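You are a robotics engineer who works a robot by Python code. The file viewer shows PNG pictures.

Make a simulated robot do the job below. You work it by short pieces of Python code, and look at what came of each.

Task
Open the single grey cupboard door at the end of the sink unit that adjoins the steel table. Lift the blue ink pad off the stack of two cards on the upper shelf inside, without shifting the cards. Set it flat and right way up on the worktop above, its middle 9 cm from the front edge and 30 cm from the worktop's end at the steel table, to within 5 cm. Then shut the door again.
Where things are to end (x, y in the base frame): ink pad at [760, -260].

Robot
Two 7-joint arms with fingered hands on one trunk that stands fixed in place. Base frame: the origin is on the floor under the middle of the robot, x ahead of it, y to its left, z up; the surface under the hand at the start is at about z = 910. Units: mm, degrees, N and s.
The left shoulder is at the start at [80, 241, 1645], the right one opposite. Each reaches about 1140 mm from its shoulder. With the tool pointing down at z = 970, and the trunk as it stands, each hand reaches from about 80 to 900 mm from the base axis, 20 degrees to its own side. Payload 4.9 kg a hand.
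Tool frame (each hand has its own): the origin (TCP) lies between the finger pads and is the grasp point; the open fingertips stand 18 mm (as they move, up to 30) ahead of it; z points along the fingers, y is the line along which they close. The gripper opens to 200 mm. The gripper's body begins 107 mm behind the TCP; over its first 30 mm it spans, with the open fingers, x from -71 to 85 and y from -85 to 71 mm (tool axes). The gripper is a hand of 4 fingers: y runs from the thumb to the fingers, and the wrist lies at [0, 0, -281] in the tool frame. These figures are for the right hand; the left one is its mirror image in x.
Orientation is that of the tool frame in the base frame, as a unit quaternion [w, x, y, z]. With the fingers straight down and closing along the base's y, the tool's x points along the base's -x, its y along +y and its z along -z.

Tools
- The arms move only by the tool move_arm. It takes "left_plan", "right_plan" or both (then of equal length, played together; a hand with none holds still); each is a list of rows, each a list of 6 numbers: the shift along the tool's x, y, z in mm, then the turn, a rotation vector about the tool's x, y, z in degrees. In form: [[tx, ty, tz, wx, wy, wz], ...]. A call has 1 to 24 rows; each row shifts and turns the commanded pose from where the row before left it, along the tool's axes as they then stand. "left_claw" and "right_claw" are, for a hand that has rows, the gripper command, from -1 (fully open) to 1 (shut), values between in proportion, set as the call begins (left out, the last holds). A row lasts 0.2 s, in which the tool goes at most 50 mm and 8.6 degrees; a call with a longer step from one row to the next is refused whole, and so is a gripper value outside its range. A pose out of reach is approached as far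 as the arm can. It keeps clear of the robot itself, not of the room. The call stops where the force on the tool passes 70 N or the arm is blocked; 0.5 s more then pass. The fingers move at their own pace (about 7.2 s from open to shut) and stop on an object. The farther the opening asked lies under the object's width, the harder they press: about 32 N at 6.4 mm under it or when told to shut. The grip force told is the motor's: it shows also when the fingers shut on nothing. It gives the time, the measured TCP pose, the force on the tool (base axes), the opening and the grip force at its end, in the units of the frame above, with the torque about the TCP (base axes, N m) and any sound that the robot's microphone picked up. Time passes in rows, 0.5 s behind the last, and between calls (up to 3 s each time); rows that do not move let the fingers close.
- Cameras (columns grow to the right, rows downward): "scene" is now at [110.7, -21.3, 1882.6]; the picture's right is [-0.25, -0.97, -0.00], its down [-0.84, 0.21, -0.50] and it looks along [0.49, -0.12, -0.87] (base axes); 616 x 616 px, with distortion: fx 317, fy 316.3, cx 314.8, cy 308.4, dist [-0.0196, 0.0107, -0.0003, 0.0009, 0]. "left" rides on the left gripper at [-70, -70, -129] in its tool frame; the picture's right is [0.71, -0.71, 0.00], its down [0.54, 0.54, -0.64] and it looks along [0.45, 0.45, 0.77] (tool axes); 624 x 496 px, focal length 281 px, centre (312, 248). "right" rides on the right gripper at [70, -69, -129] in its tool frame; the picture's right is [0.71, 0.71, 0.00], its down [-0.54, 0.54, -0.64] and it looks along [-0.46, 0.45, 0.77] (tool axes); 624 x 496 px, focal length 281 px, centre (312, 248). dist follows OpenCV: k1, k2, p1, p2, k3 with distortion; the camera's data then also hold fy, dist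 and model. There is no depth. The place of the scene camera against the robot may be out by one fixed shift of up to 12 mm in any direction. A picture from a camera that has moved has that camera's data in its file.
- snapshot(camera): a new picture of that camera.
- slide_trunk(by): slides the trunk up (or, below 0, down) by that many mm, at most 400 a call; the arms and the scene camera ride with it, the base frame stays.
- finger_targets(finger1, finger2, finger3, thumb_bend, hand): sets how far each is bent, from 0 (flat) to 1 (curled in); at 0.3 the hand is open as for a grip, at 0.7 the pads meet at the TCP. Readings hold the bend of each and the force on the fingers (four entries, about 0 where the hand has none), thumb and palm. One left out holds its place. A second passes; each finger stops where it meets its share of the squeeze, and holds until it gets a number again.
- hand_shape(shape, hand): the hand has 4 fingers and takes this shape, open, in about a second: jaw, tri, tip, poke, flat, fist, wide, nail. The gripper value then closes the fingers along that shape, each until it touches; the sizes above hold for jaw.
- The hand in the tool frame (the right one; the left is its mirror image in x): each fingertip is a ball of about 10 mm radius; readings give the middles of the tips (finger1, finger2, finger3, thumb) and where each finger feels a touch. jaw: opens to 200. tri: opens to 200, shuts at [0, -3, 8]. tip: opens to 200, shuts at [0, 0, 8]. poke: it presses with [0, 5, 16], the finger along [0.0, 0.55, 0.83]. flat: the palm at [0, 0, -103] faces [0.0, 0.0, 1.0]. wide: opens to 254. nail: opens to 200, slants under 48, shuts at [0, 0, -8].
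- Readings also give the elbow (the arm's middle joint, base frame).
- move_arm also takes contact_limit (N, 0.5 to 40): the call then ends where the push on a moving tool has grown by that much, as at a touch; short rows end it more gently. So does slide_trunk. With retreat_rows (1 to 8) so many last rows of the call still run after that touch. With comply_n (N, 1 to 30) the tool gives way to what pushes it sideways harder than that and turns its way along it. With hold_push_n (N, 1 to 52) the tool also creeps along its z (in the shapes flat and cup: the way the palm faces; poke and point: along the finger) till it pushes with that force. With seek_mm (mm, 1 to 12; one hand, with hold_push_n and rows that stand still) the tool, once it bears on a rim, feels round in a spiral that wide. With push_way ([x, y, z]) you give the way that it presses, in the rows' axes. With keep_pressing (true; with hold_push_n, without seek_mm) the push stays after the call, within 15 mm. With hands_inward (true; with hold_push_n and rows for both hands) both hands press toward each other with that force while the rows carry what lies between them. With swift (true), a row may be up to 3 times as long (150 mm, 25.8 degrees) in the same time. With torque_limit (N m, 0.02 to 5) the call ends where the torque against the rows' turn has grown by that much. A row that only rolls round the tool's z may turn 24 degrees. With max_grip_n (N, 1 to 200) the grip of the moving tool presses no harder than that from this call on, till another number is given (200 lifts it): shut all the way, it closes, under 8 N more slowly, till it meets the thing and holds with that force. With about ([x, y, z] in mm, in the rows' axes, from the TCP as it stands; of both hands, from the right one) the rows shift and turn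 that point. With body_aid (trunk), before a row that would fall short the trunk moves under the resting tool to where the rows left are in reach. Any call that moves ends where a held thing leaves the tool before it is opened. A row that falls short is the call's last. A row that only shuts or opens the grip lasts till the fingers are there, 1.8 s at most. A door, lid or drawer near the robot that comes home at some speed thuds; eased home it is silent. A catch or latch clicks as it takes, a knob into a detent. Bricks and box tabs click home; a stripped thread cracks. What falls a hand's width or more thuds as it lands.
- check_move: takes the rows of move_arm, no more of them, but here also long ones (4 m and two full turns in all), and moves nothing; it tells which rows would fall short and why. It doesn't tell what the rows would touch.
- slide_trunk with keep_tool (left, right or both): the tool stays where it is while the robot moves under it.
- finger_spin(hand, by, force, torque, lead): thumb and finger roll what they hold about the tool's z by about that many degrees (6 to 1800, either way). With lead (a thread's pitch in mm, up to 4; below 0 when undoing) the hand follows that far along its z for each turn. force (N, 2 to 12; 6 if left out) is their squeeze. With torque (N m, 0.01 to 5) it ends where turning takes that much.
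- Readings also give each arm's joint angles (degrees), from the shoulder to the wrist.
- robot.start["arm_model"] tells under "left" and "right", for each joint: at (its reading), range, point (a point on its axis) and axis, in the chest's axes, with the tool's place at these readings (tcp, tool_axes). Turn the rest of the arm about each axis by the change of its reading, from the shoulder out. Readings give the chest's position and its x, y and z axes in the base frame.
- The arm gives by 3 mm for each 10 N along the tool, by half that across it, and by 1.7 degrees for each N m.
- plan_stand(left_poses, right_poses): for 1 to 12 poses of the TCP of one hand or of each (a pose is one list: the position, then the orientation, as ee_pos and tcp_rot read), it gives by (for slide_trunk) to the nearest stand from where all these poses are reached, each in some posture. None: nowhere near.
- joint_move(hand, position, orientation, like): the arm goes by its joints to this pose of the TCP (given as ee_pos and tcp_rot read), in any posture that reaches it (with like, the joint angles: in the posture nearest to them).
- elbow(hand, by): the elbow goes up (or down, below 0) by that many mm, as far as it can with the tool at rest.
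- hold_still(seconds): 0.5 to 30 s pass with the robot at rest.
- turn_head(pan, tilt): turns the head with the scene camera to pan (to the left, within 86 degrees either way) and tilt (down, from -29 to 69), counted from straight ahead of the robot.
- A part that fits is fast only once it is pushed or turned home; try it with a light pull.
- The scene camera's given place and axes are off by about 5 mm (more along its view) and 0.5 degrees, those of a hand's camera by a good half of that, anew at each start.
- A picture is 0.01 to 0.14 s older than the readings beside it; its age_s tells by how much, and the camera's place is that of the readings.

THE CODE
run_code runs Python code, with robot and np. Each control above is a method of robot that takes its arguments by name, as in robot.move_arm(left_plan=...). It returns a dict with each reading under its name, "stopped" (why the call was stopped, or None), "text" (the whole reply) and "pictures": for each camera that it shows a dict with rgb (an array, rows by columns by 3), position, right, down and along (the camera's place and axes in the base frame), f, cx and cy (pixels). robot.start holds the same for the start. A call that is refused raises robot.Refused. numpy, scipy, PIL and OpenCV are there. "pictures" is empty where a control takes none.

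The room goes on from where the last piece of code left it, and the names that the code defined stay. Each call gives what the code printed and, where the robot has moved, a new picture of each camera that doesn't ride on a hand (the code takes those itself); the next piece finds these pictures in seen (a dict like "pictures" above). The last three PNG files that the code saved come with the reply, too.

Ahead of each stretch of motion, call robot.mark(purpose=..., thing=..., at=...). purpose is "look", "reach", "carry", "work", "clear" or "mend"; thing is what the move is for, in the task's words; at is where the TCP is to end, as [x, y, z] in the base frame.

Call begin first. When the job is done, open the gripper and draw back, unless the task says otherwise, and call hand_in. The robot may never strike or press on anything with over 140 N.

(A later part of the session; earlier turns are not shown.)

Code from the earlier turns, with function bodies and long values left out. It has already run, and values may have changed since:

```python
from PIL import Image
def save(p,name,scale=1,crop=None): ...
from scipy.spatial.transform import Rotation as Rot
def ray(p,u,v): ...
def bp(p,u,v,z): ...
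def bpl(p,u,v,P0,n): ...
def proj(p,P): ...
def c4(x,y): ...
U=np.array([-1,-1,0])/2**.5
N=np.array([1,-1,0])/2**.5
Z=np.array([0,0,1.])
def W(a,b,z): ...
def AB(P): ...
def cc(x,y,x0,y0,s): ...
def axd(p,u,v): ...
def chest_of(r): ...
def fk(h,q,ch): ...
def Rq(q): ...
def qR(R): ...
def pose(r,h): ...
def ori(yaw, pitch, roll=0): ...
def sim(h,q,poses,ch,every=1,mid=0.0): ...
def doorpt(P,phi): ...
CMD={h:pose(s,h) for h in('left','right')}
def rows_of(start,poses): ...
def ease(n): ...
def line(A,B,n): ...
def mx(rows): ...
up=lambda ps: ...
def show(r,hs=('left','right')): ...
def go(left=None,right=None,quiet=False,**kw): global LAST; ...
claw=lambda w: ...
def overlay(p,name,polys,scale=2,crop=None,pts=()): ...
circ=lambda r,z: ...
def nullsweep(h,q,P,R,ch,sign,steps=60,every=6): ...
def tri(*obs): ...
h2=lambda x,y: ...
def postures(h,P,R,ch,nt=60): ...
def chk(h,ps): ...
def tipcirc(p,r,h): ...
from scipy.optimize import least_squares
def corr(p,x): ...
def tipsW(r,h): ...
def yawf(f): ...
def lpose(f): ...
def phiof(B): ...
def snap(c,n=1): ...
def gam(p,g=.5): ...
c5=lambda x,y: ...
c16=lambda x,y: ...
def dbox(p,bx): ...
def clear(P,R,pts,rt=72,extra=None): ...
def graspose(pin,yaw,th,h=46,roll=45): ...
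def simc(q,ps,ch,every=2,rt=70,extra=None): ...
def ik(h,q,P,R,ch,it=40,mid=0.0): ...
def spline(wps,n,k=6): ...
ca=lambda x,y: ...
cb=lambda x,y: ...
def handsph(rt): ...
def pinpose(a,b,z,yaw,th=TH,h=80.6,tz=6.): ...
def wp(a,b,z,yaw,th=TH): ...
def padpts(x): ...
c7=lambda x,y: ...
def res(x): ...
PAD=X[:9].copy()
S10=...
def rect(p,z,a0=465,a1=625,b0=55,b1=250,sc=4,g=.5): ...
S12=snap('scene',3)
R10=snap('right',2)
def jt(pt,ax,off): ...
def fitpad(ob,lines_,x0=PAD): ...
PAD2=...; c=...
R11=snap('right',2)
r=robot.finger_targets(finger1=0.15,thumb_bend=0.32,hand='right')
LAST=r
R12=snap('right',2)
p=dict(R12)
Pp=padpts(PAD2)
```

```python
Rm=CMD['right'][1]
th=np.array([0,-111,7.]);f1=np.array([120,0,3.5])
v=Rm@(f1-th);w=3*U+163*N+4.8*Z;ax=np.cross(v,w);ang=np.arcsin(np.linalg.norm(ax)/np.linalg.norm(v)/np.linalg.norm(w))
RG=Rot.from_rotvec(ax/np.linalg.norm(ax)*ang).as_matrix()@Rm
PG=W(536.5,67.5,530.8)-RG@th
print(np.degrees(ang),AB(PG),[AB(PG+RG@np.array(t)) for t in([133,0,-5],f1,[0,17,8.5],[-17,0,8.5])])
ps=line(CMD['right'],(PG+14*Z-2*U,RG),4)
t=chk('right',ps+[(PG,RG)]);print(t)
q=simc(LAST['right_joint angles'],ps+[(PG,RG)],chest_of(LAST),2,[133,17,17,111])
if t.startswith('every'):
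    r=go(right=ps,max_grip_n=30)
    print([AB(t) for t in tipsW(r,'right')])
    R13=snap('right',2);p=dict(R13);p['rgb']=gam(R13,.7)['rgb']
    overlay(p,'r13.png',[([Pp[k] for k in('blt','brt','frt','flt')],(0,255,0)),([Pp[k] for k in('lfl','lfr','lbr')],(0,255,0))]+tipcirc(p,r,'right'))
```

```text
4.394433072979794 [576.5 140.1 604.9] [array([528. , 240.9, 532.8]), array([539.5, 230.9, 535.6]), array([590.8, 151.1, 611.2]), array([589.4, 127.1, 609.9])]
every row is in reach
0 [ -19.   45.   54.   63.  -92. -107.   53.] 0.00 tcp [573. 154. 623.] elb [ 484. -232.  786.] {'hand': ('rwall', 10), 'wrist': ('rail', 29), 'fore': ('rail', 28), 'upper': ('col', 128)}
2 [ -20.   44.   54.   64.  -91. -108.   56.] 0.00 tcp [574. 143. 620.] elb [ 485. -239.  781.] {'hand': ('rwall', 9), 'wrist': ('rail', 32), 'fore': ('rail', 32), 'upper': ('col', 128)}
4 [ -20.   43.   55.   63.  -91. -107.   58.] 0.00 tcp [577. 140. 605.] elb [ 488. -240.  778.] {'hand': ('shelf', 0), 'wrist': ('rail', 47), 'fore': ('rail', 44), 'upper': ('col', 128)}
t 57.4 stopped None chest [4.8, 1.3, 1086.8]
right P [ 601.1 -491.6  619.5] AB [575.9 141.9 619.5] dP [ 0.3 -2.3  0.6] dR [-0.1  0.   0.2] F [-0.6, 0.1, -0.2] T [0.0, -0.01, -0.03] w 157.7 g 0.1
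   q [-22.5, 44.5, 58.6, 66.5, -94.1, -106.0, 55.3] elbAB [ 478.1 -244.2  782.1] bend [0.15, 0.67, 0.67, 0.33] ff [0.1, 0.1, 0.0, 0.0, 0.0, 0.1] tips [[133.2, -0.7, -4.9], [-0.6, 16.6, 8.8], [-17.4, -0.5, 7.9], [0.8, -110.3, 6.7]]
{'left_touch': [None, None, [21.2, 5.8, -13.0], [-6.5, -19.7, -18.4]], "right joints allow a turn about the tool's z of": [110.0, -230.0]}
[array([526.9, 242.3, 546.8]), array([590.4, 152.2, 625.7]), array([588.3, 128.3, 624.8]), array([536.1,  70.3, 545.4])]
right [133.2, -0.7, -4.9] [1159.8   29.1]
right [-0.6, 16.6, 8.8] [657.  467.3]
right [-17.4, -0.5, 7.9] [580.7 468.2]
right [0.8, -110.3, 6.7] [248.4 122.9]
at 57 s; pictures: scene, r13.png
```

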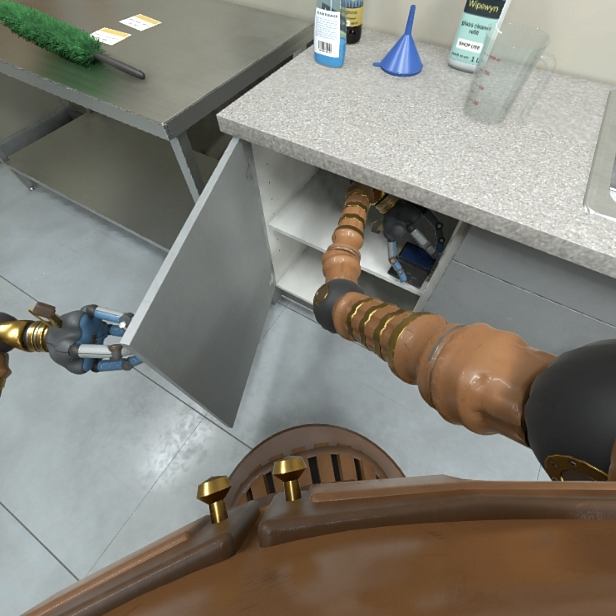

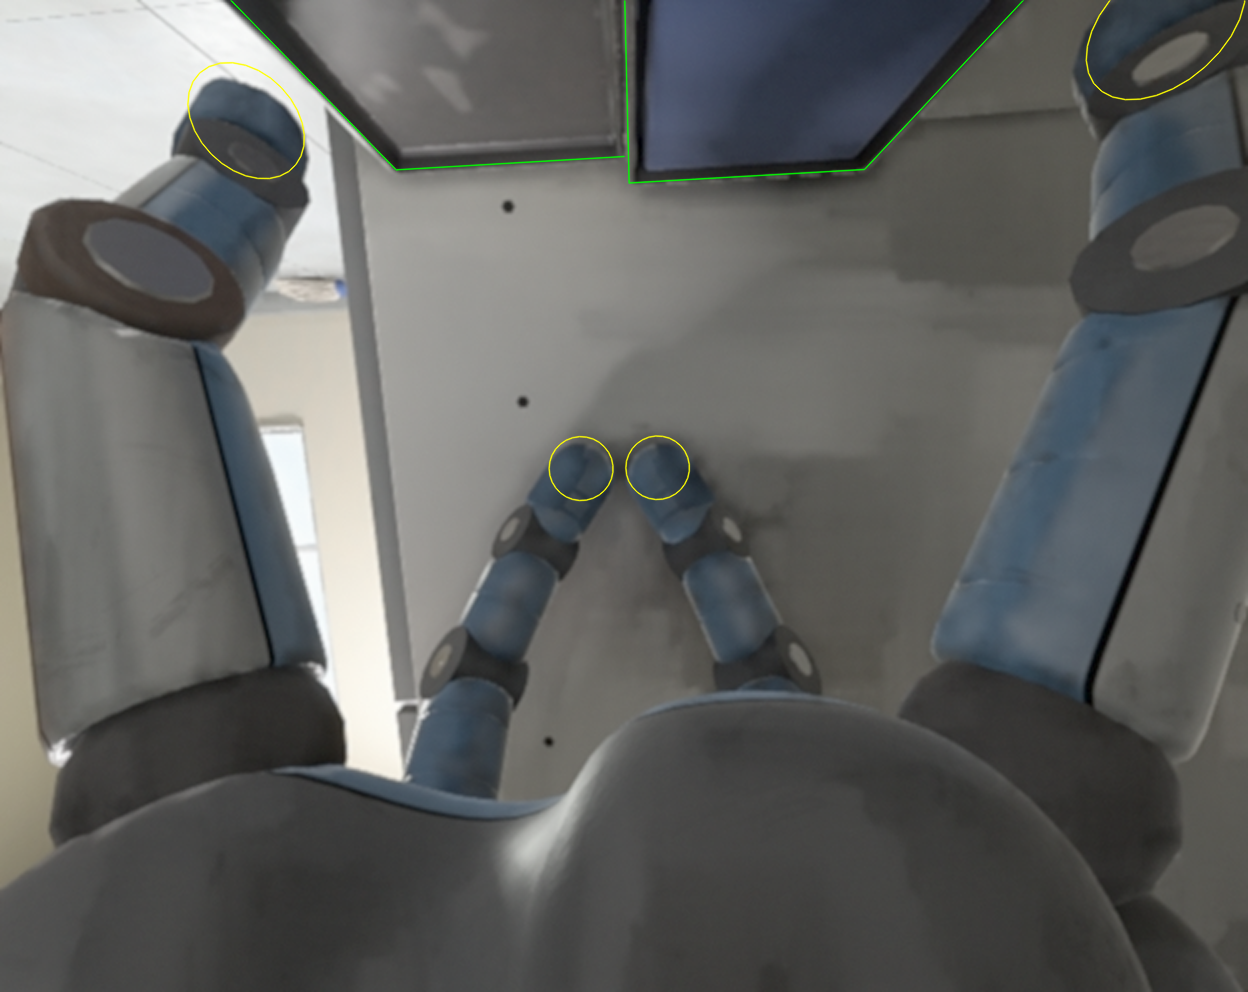

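```python
P,R=CMD['right']
ps=[(P-3*N-4*Z+.5*U,R),(P-3.5*N-9*Z+U,R),(P-3.5*N-12.5*Z+U,R),(P-3*N-14.5*Z+U,R),(P-1.5*N-14.5*Z+U,R),(P-0*N-14.5*Z+U,R)]
r=go(right=ps,contact_limit=2.0)
print([AB(t) for t in tipsW(r,'right')])
def look(tag,X_=None):
    Rp=snap('right',2);p=dict(Rp);p['rgb']=gam(Rp,.7)['rgb'];Pp=padpts(PAD2 if X_ is None else X_)
    overlay(p,'r%s.png'%tag,[([Pp[k] for k in('blt','brt','frt','flt')],(0,255,0)),([Pp[k] for k in('lfl','lfr','lbr')],(0,255,0))])
    Sp=snap('scene',3);Image.fromarray(np.hstack([rect(S10,521),rect(Sp,521)])).save('cmp%s.png'%tag);return Rp,Sp
R14,S14=look('14')
```

```text
t 58.9 stopped None chest [4.8, 1.3, 1086.8]
right P [ 600.  -492.5  605.1] AB [577.4 141.8 605.1] dP [-0.1 -2.4  0.7] dR [-0.   0.3  0.2] F [0.3, 0.5, -0.3] T [0.01, 0.0, 0.0] w 157.8 g 0.1
   q [-22.1, 44.0, 58.7, 65.0, -93.3, -105.5, 56.8] elbAB [ 480.3 -244.2  778.1] bend [0.15, 0.67, 0.67, 0.33] ff [0.0, 0.0, 0.0, 0.1, 0.0, 0.1] tips [[133.2, -0.7, -4.9], [-0.6, 16.6, 8.8], [-17.4, -0.5, 7.9], [0.8, -110.3, 6.7]]
{'left_touch': [None, None, [21.1, 6.1, -12.8], [-5.5, -20.1, -17.9]], "right joints allow a turn about the tool's z of": [110.0, -230.0]}
[array([528.5, 241.8, 531.8]), array([591.8, 152. , 611.3]), array([589.7, 128.2, 610.5]), array([537.6,  69.8, 531.2])]
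at 59 s; pictures: scene, r14.png, cmp14.png
```

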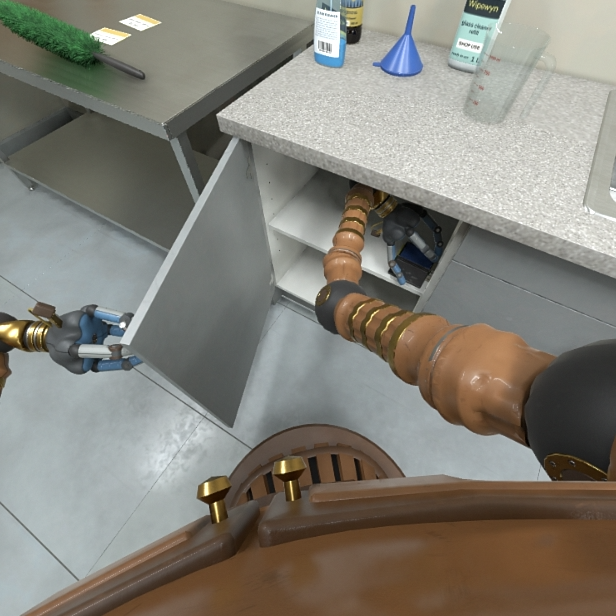

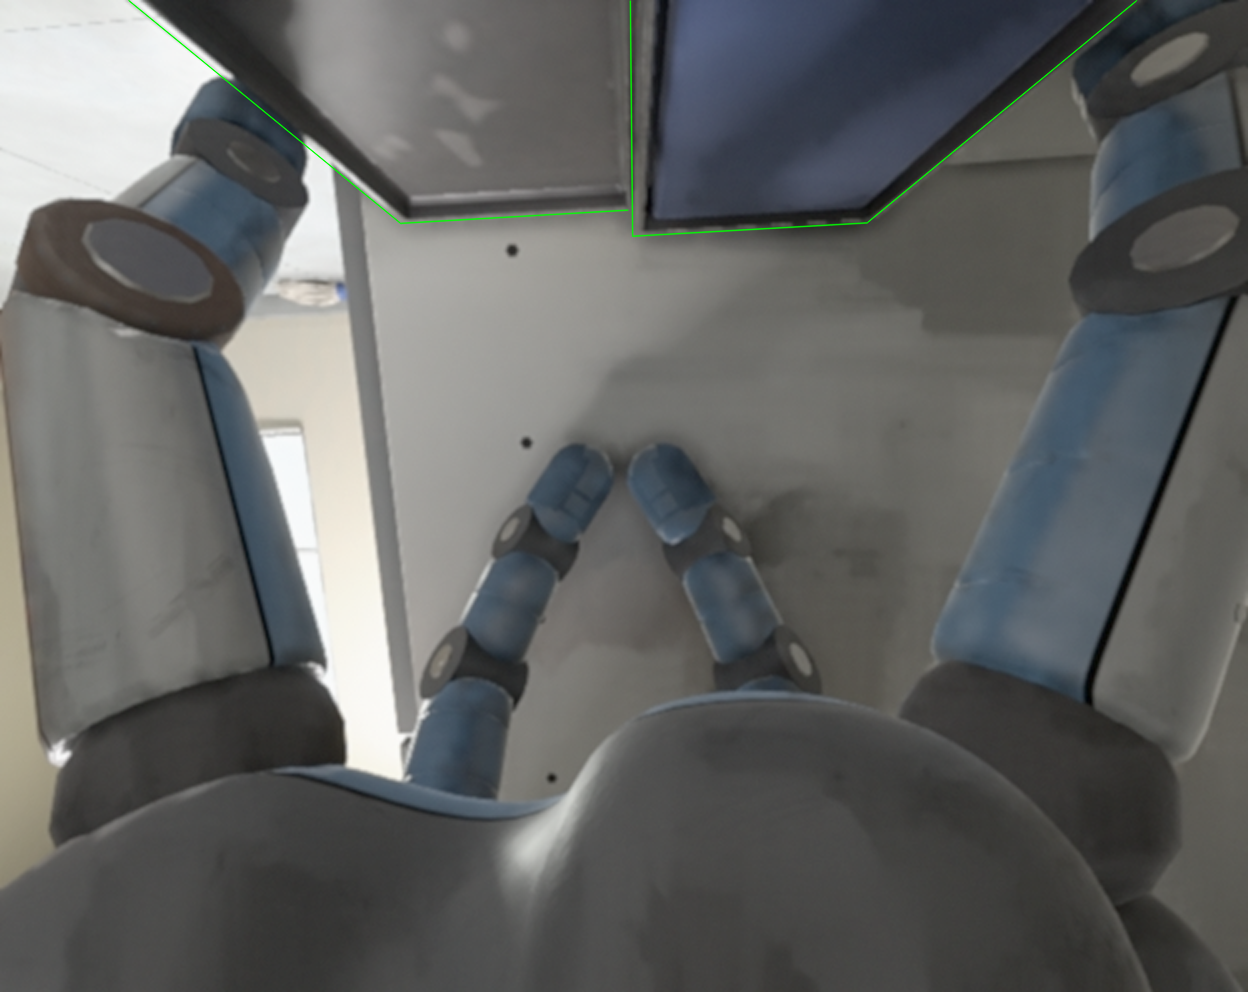

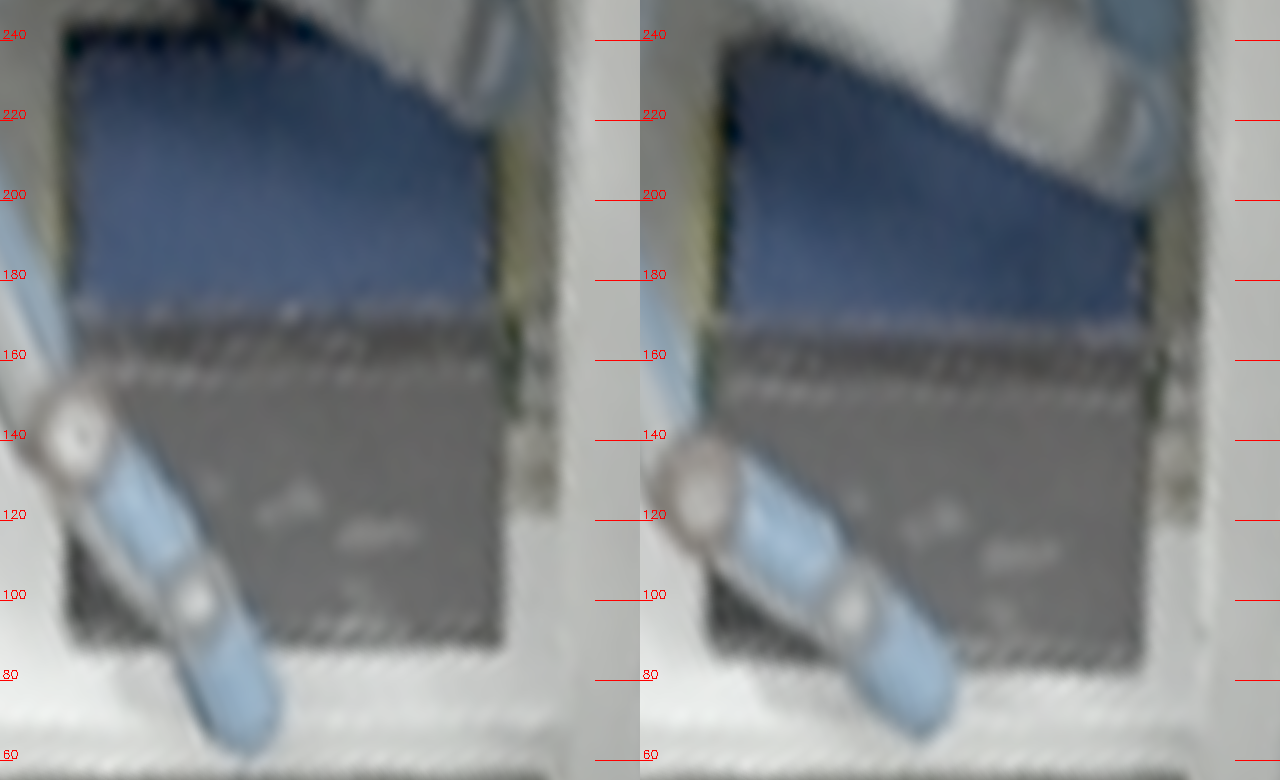

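```python
r=robot.finger_targets(finger1=0.275,hand='right');LAST=r;show(r,['right'])
print([AB(t) for t in tipsW(r,'right')])
r=robot.hold_still(seconds=0.8);LAST=r;show(r,['right'])
print([AB(t) for t in tipsW(r,'right')])
R15,S15=look('15')
```

```text
t 60.2 stopped None chest [4.6, 1.4, 1086.9]
right P [ 600.5 -492.5  605.9] AB [577.  142.1 605.9] dP [ 0.4 -2.4  1.5] dR [0.2 0.3 0.1] F [-0.3, -1.0, 3.2] T [0.29, 0.08, -0.03] w 146.0 g 4.3
   q [-21.9, 44.1, 58.7, 64.9, -93.4, -105.6, 56.5] elbAB [ 480.3 -243.8  780.8] bend [0.3, 0.67, 0.67, 0.31] ff [3.7, 0.0, 0.1, 0.0, 4.6, 0.0] tips [[109.9, 0.4, 7.8], [-0.6, 16.6, 8.8], [-17.4, -0.5, 7.9], [0.0, -118.0, 4.5]]
{'left_mean force': [-0.78, 0.62, 0.13], 'left_touch': [None, None, [20.2, 5.7, -13.2], [-6.2, -19.5, -18.1]], 'right_mean force': [-0.21, -0.28, 1.16], 'right_touch': [[104.7, -7.4, 3.2], None, None, [6.2, -113.8, 4.7]]}
[array([547. , 225. , 539.7]), array([591.5, 152.4, 612. ]), array([589.3, 128.5, 611.3]), array([532.1,  64.4, 529.1])]
t 61.0 stopped None chest [4.5, 1.5, 1086.8]
right P [ 600.5 -492.2  605.8] AB [576.8 141.9 605.8] dP [ 0.4 -2.1  1.4] dR [0.1 0.2 0.3] F [-1.2, -0.1, 3.2] T [0.12, 0.03, -0.01] w 146.4 g 3.2
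   q [-22.0, 44.1, 58.7, 65.0, -93.3, -105.5, 56.6] elbAB [ 482.2 -241.6  779.2] bend [0.27, 0.67, 0.67, 0.31] ff [2.8, 0.0, 0.1, 0.0, 3.9, 0.1] tips [[113.5, -1.5, 5.8], [-0.6, 16.6, 8.8], [-17.4, -0.5, 7.9], [0.7, -115.6, 6.8]]
{'left_mean force': [-0.81, 0.85, -0.12], 'left_touch': [None, None, [20.7, 5.9, -13.3], [-6.5, -20.3, -17.8]], 'right_mean force': [-0.81, 0.44, 2.93], 'right_touch': [[110.2, -8.2, 0.4], None, None, [7.2, -112.6, 6.8]]}
[array([542.9, 226.3, 537.6]), array([591.2, 152.2, 612. ]), array([589.1, 128.3, 611.1]), array([535. ,  66.3, 528.7])]
at 61 s; pictures: scene, r15.png, cmp15.png
```

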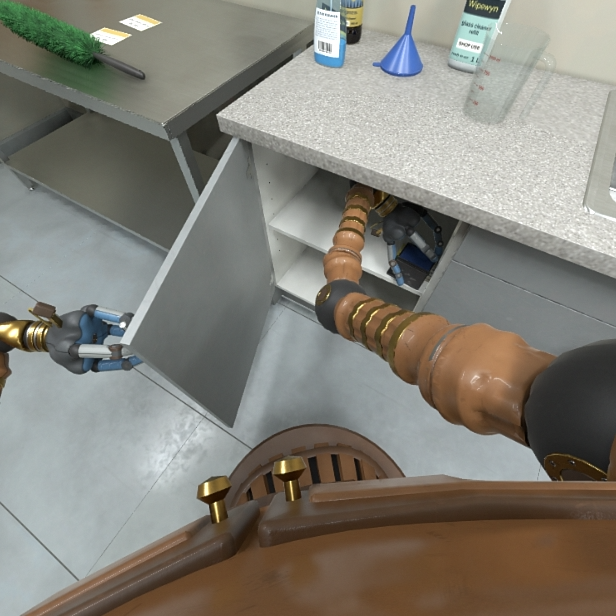

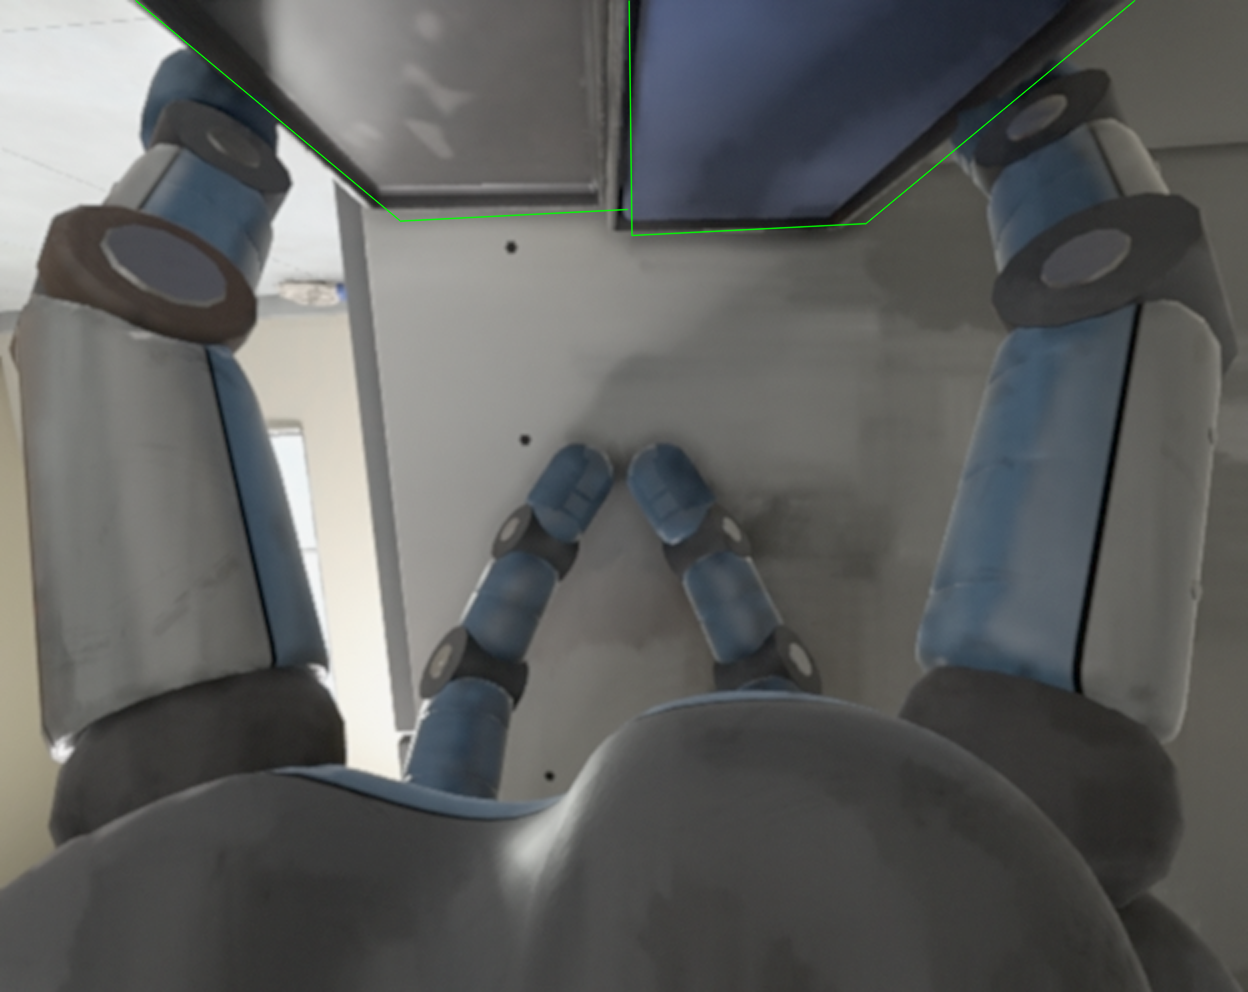

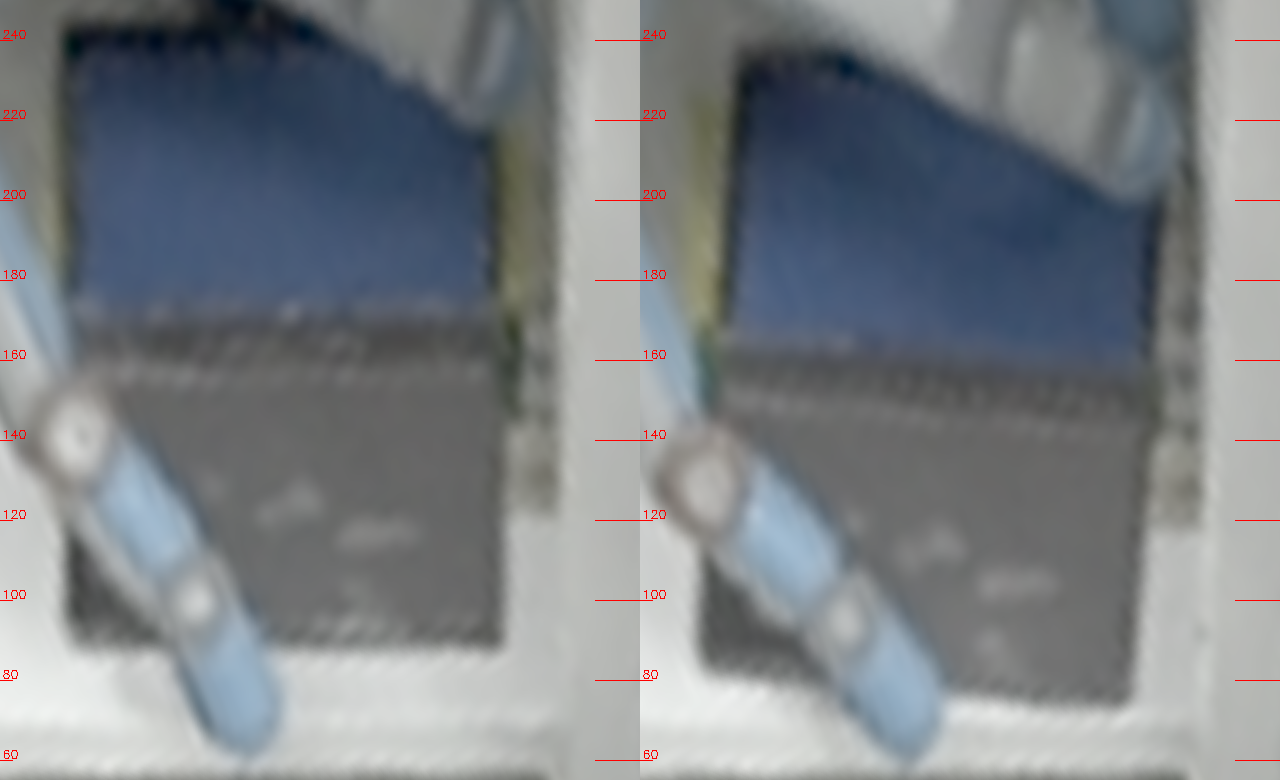

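```python
r=robot.finger_targets(finger1=0.305,thumb_bend=0.35,hand='right');LAST=r;show(r,['right'])
print([AB(t) for t in tipsW(r,'right')])
R16,S16=look('16')
```

```text
t 62.2 stopped None chest [2.9, 2.6, 1086.8]
right P [ 600.  -492.4  607.6] AB [577.3 141.7 607.6] dP [-0.1 -2.3  3.2] dR [-0.7 -0.4 -0.1] F [-2.1, -1.6, 7.4] T [-0.35, -0.44, -0.19] w 134.3 g 7.2
   q [-22.2, 43.9, 58.6, 65.3, -93.4, -105.4, 57.4] elbAB [ 481.  -243.8  779.3] bend [0.28, 0.67, 0.67, 0.46] ff [10.1, 0.1, 0.0, 0.0, 5.1, 0.0] tips [[112.0, 5.2, 6.5], [-0.6, 16.6, 8.8], [-17.4, -0.5, 7.9], [0.2, -93.0, 12.5]]
{'left_mean force': [-1.14, 0.7, -0.04], 'left_touch': [None, None, [21.2, 6.5, -13.0], [-5.4, -20.6, -18.6]], 'right_mean force': [-0.66, 0.17, 2.82], 'right_touch': [[119.4, -1.3, 11.9], None, None, [6.8, -89.1, 12.6]]}
[array([547.9, 230.6, 545.6]), array([591.8, 151.8, 614. ]), array([589.5, 128. , 612.7]), array([549.4,  81.8, 541. ])]
at 62 s; pictures: scene, r16.png, cmp16.png
```

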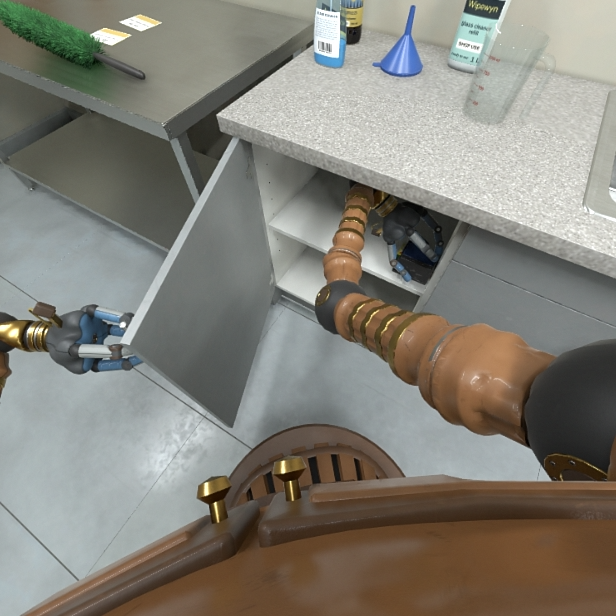

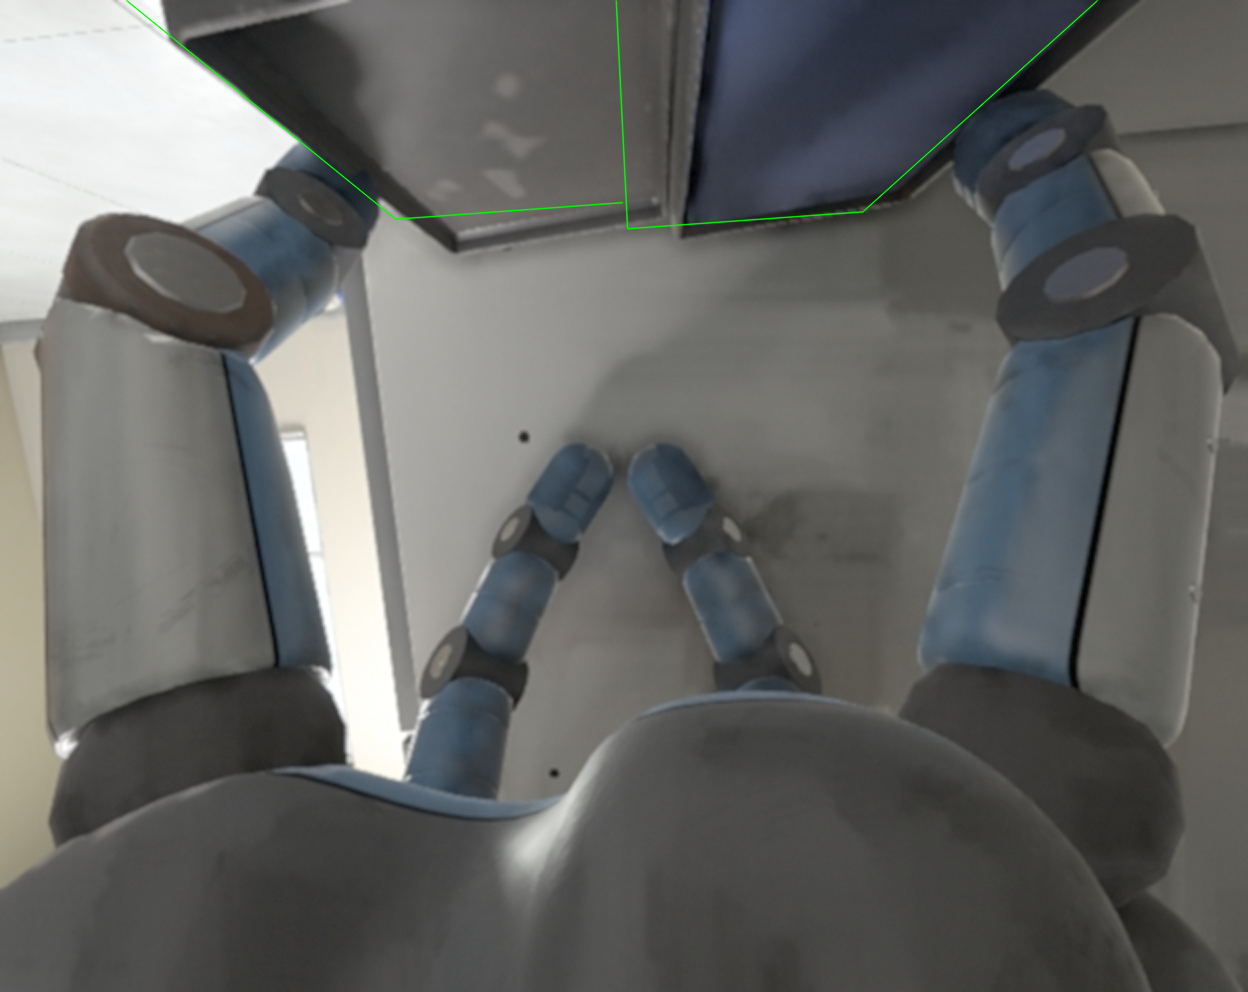

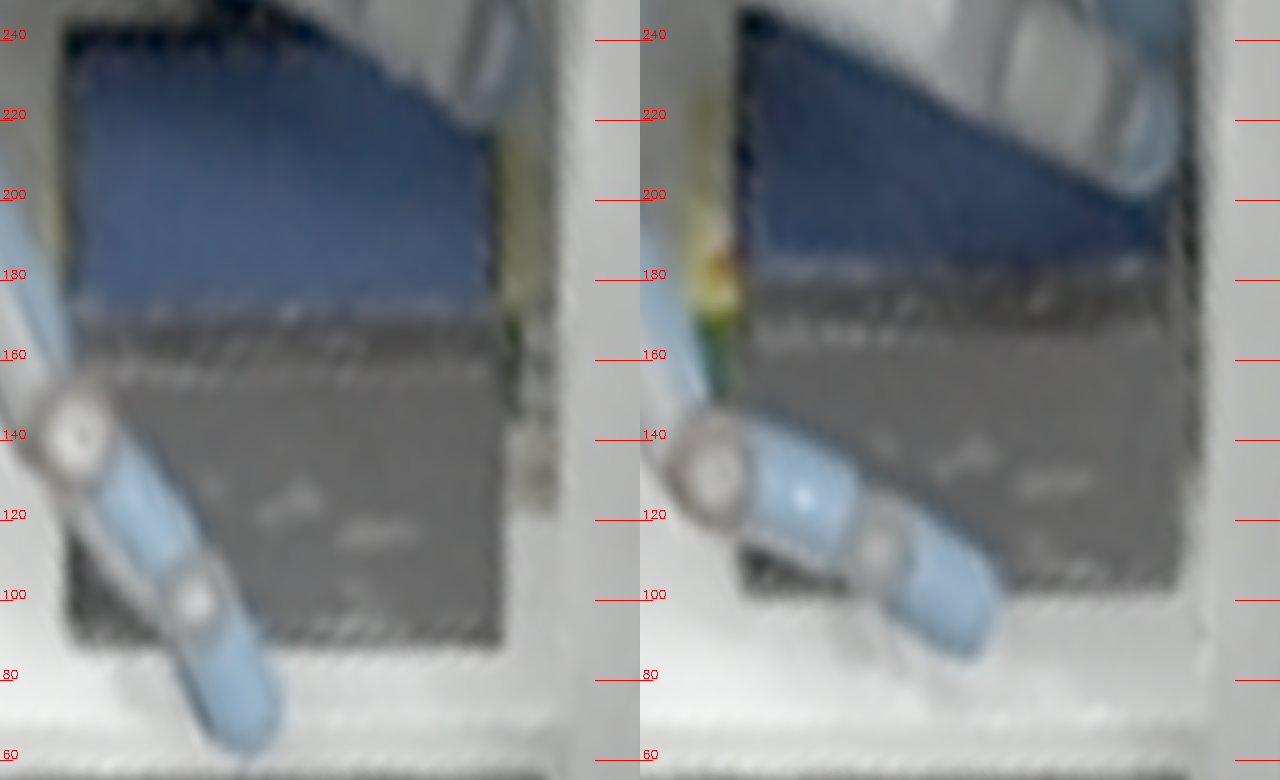

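```python
r=robot.finger_targets(finger1=0.265,thumb_bend=0.32,hand='right');LAST=r;show(r,['right'])
print([AB(t) for t in tipsW(r,'right')])
R17,S17=look('17')
```

```text
t 63.5 stopped None chest [3.1, 2.7, 1086.7]
right P [ 601.7 -491.6  607.7] AB [575.5 142.3 607.7] dP [ 1.6 -1.5  3.3] dR [-0.6 -1.3  0.1] F [-0.8, 0.3, 6.9] T [-0.25, -0.52, -0.01] w 161.3 g 3.0
   q [-22.5, 43.8, 58.7, 66.1, -92.9, -105.1, 57.5] elbAB [ 479.1 -247.8  777.2] bend [0.27, 0.67, 0.67, 0.28] ff [6.7, 0.0, 0.1, 0.0, 0.0, 0.0] tips [[113.7, 3.5, 6.3], [-0.6, 16.6, 8.8], [-17.4, -0.5, 7.9], [-0.8, -129.2, -0.7]]
{'left_mean force': [-0.68, 0.73, -0.12], 'left_touch': [None, None, [21.2, 6.6, -12.3], [-6.4, -20.0, -17.6]], 'right_mean force': [-0.55, -0.89, 7.35], 'right_touch': [[118.6, -2.3, 11.1], None, None, None]}
[array([543.7, 232. , 545. ]), array([590.1, 152.4, 614. ]), array([587.9, 128.6, 612.5]), array([521.2,  59.2, 525.1])]
at 63 s; pictures: scene, r17.png, cmp17.png
```

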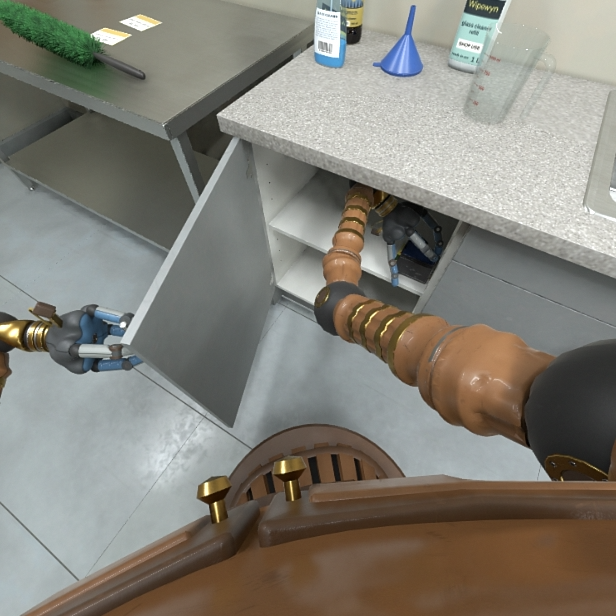

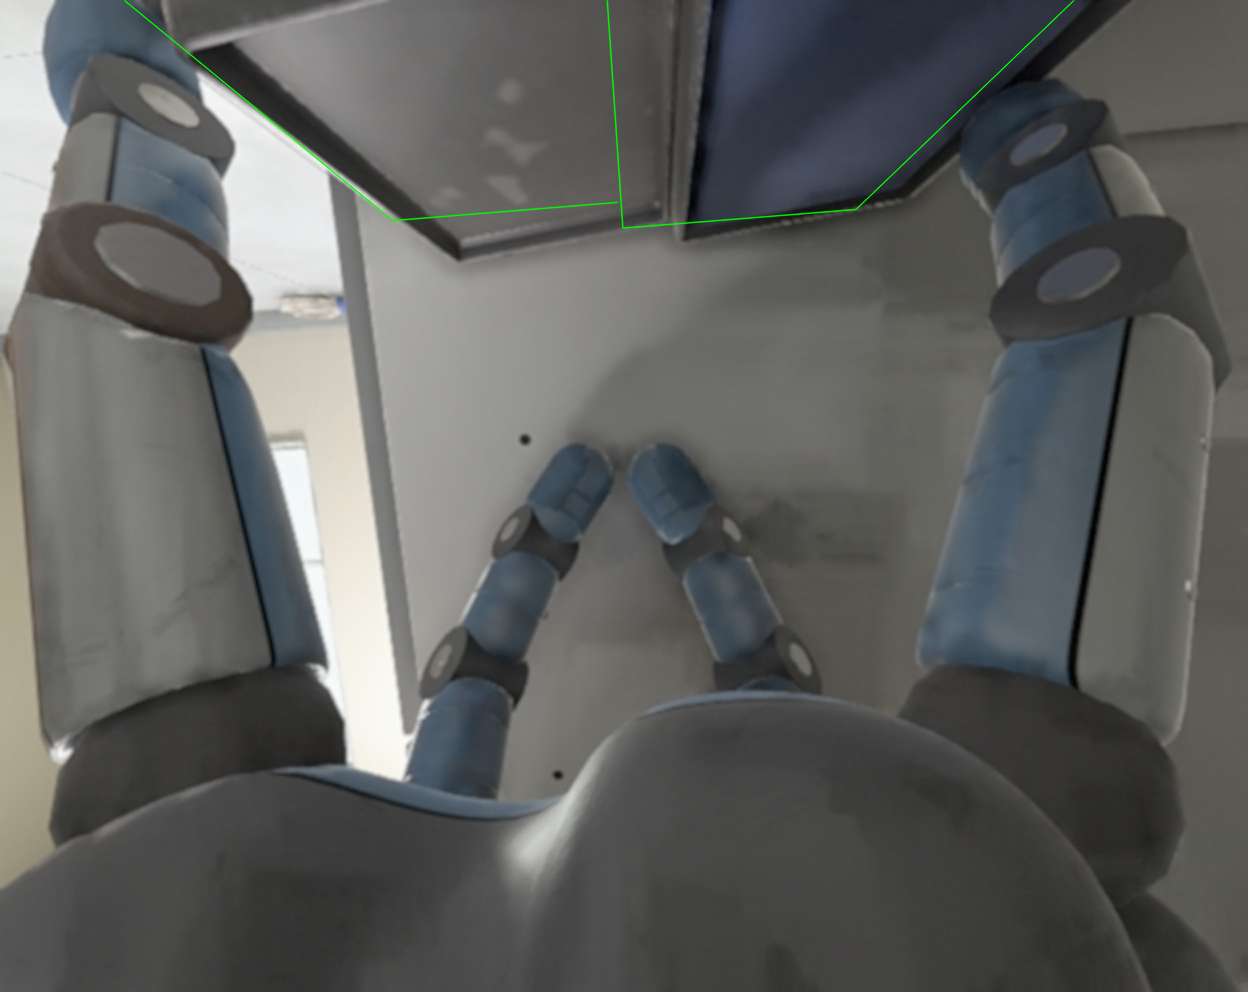

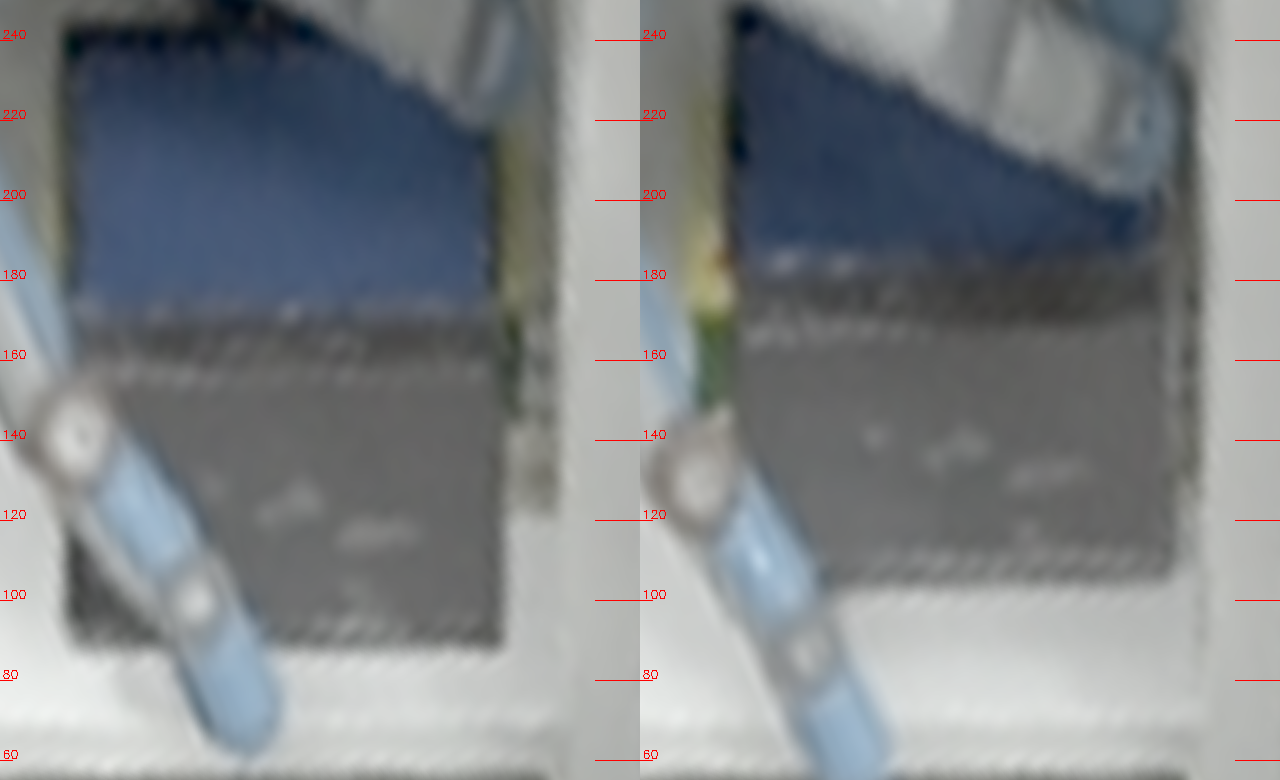

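```python
P,R=CMD['right'];RB=ori(-135,32,45)
ps=[(P+3*Z,R),(P+7*Z,R),(P+12*Z,R),(P+18*Z,R)]
ps+=line(ps[-1],(W(553,165,622),RB),3)
r=go(right=ps)
print([AB(t) for t in tipsW(r,'right')])
R18,S18=look('18')
```

```text
t 65.4 stopped None chest [4.3, 0.9, 1087.1]
right P [ 636.7 -493.1  622.6] AB [551.8 168.1 622.6] dP [ 3.1 -1.4  0.6] dR [-0.1 -0.2 -0.3] F [0.3, -0.1, 0.5] T [-0.02, -0.05, -0.01] w 144.8 g 0.2
   q [-19.8, 49.7, 60.7, 58.8, -98.3, -103.5, 55.1] elbAB [ 461.  -220.1  812.7] bend [0.26, 0.67, 0.67, 0.33] ff [0.0, 0.0, 0.0, 0.0, 0.0, 0.0] tips [[116.5, 0.4, 4.6], [-0.6, 16.6, 8.8], [-17.4, -0.5, 7.9], [-1.0, -110.6, 7.5]]
{'left_touch': [None, None, [21.1, 5.4, -11.5], [-6.2, -20.4, -18.3]], "right joints allow a turn about the tool's z of": [110.0, -230.0]}
[array([512.5, 251.3, 550.9]), array([565.8, 179.4, 628.3]), array([564.8, 155.4, 628.5]), array([516.7,  89.7, 552.6])]
at 65 s; pictures: scene, r18.png, cmp18.png
```

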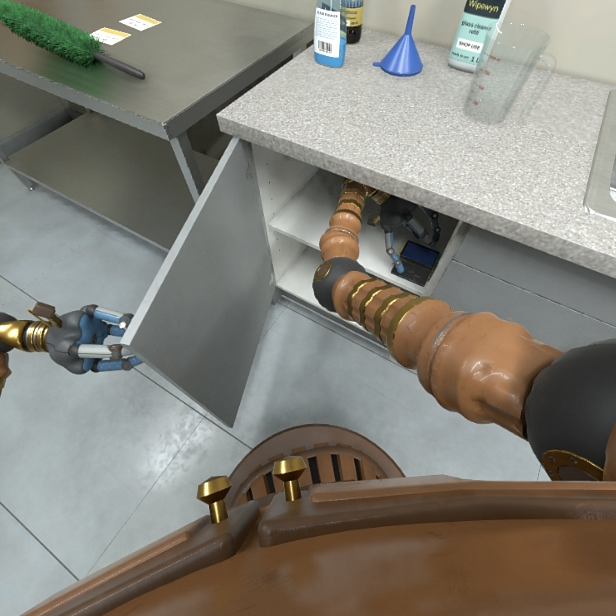

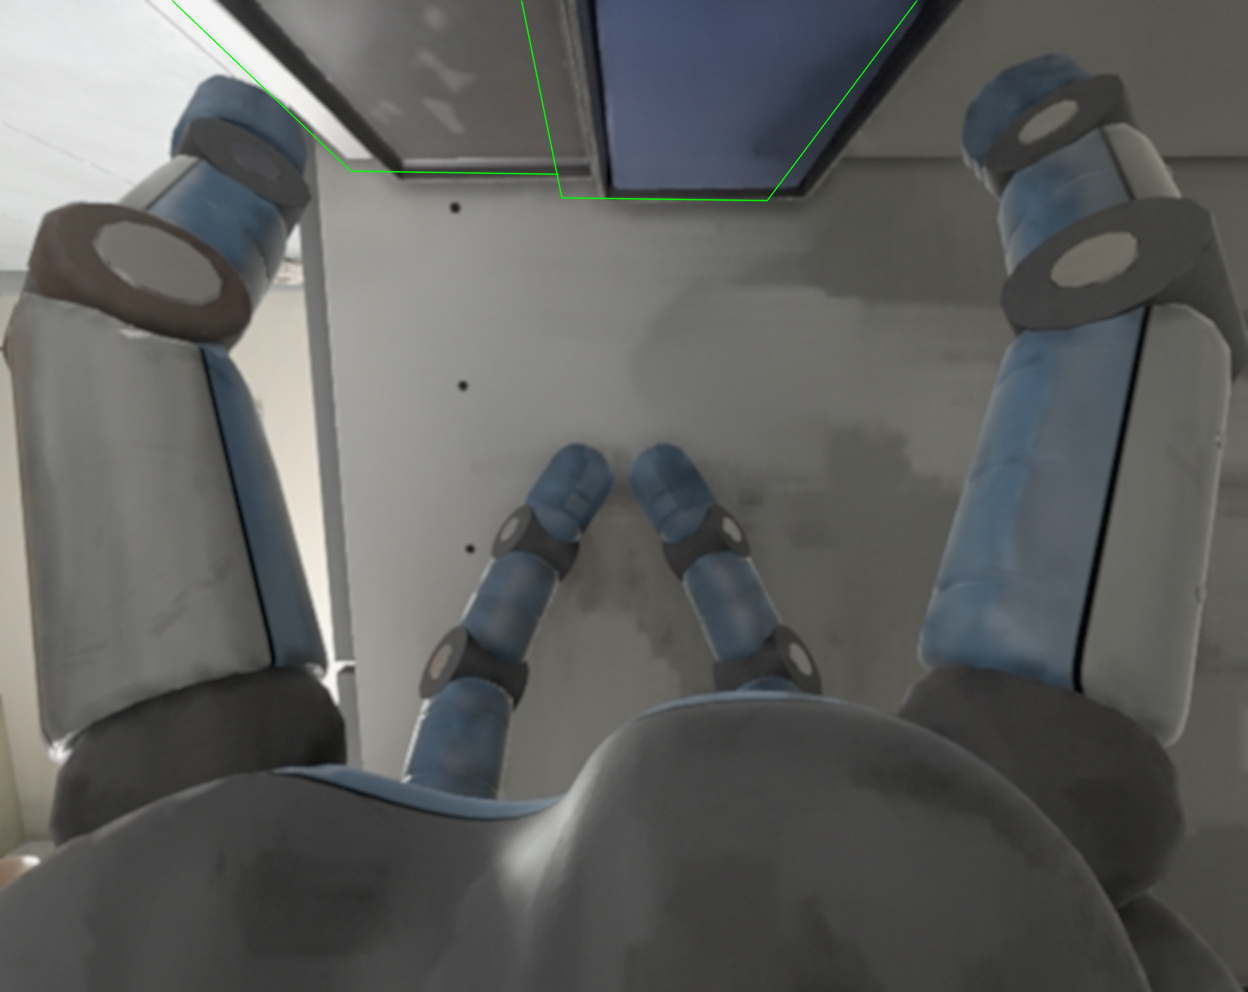

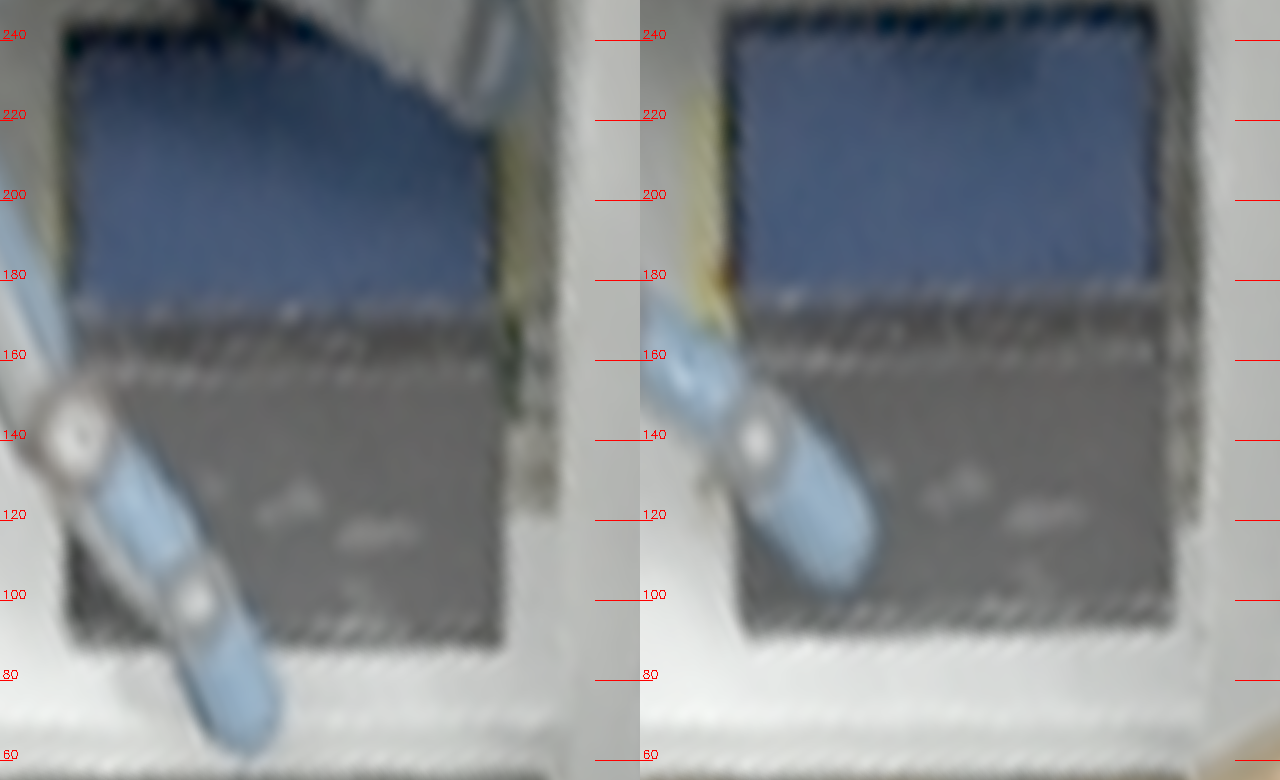

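```python
def unrect(x,y,z=521): return W(465+(x-640)/4,250-y/4,z)
PAD2,c=fitpad([(R18,'frt',h2(600,201)),(R18,'brt',h2(810,197)),(R18,'lfr',h2(398,182))]+[(S18,k,proj(S18,unrect(*u))) for k,u in[('blt',(724,14)),('brt',(1158,3)),('lflb',(744,642)),('lfrb',(1174,630))]],[(R18,'blt','brt',h2(964,2)),(R18,'lfl','lfr',h2(212,2))])
print(PAD2,c)
CMD['right']=(pose(LAST,'right')[0],CMD['right'][1])
ps=line(CMD['right'],(W(554,PAD2[1]+35,620),RB),10)
GB=(W(560,PAD2[1]+35,581),RB)
t=chk('right',ps+[GB]);print(t)
q=simc(LAST['right_joint angles'],ps+[GB],chest_of(LAST),3,71)
if t.startswith('every'):
    r=go(right=ps,right_claw=claw(120),max_grip_n=7)
    print([AB(t) for t in tipsW(r,'right')])
    R19,S19=look('19')
```

```text
[541.8 158.9 525.7   1.7 106.9  70.   69.8  15.3   7.8] 2.9104016225091383
every row is in reach
0 [ -18.   51.   60.   56.  -98. -103.   57.] 0.00 tcp [552. 169. 622.] elb [ 463. -215.  820.] {'hand': ('rwall', 11), 'wrist': ('rail', 29), 'fore': ('rail', 19), 'upper': ('col', 128)}
3 [ -17.   51.   60.   53.  -99. -103.   57.] 0.00 tcp [553. 178. 622.] elb [ 465. -205.  825.] {'hand': ('rwall', 10), 'wrist': ('rail', 30), 'fore': ('rail', 15), 'upper': ('col', 128)}
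6 [ -15.   52.   60.   51.  -99. -103.   58.] 0.00 tcp [553. 187. 621.] elb [ 468. -193.  831.] {'hand': ('rwall', 10), 'wrist': ('rail', 31), 'fore': ('rail', 12), 'upper': ('col', 128)}
9 [ -14.   53.   60.   49.  -99. -102.   59.] 0.00 tcp [554. 194. 620.] elb [ 470. -185.  836.] {'hand': ('rwall', 9), 'wrist': ('rail', 32), 'fore': ('rail', 11), 'upper': ('top', 125)}
10 [ -11.   52.   60.   43.  -98. -101.   64.] 0.00 tcp [560. 194. 581.] elb [ 482. -175.  831.] {'hand': ('shelf', 3), 'wrist': ('rail', 71), 'fore': ('rail', 33), 'upper': ('top', 116)}
t 68.1 stopped None chest [4.4, 0.8, 1087.1]
right P [ 650.9 -512.3  620. ] AB [555.4 191.8 620. ] dP [-2.5  0.6  0. ] dR [-0.1 -0.  -0.2] F [0.6, -0.3, -0.7] T [-0.03, -0.05, 0.02] w 120.6 g 0.0
   q [-15.5, 51.8, 59.5, 52.7, -98.6, -102.5, 57.5] elbAB [ 468.  -194.   829.1] bend [0.46, 0.46, 0.46, 0.46] ff [0.0, 0.0, 0.0, 0.0, 0.0, 0.0] tips [[70.2, 0.2, 7.6], [-0.2, 69.9, 7.7], [-69.0, -1.1, 8.0], [0.0, -70.6, 8.4]]
{'left_touch': [None, None, [21.0, 6.0, -11.7], [-6.0, -20.0, -17.6]], "right joints allow a turn about the tool's z of": [110.0, -230.0]}
[array([535.8, 241.7, 574.1]), array([588.3, 240.9, 658.1]), array([587.4, 142. , 656.4]), array([535.9, 142. , 573.1])]
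at 68 s; pictures: scene, r19.png, cmp19.png
```

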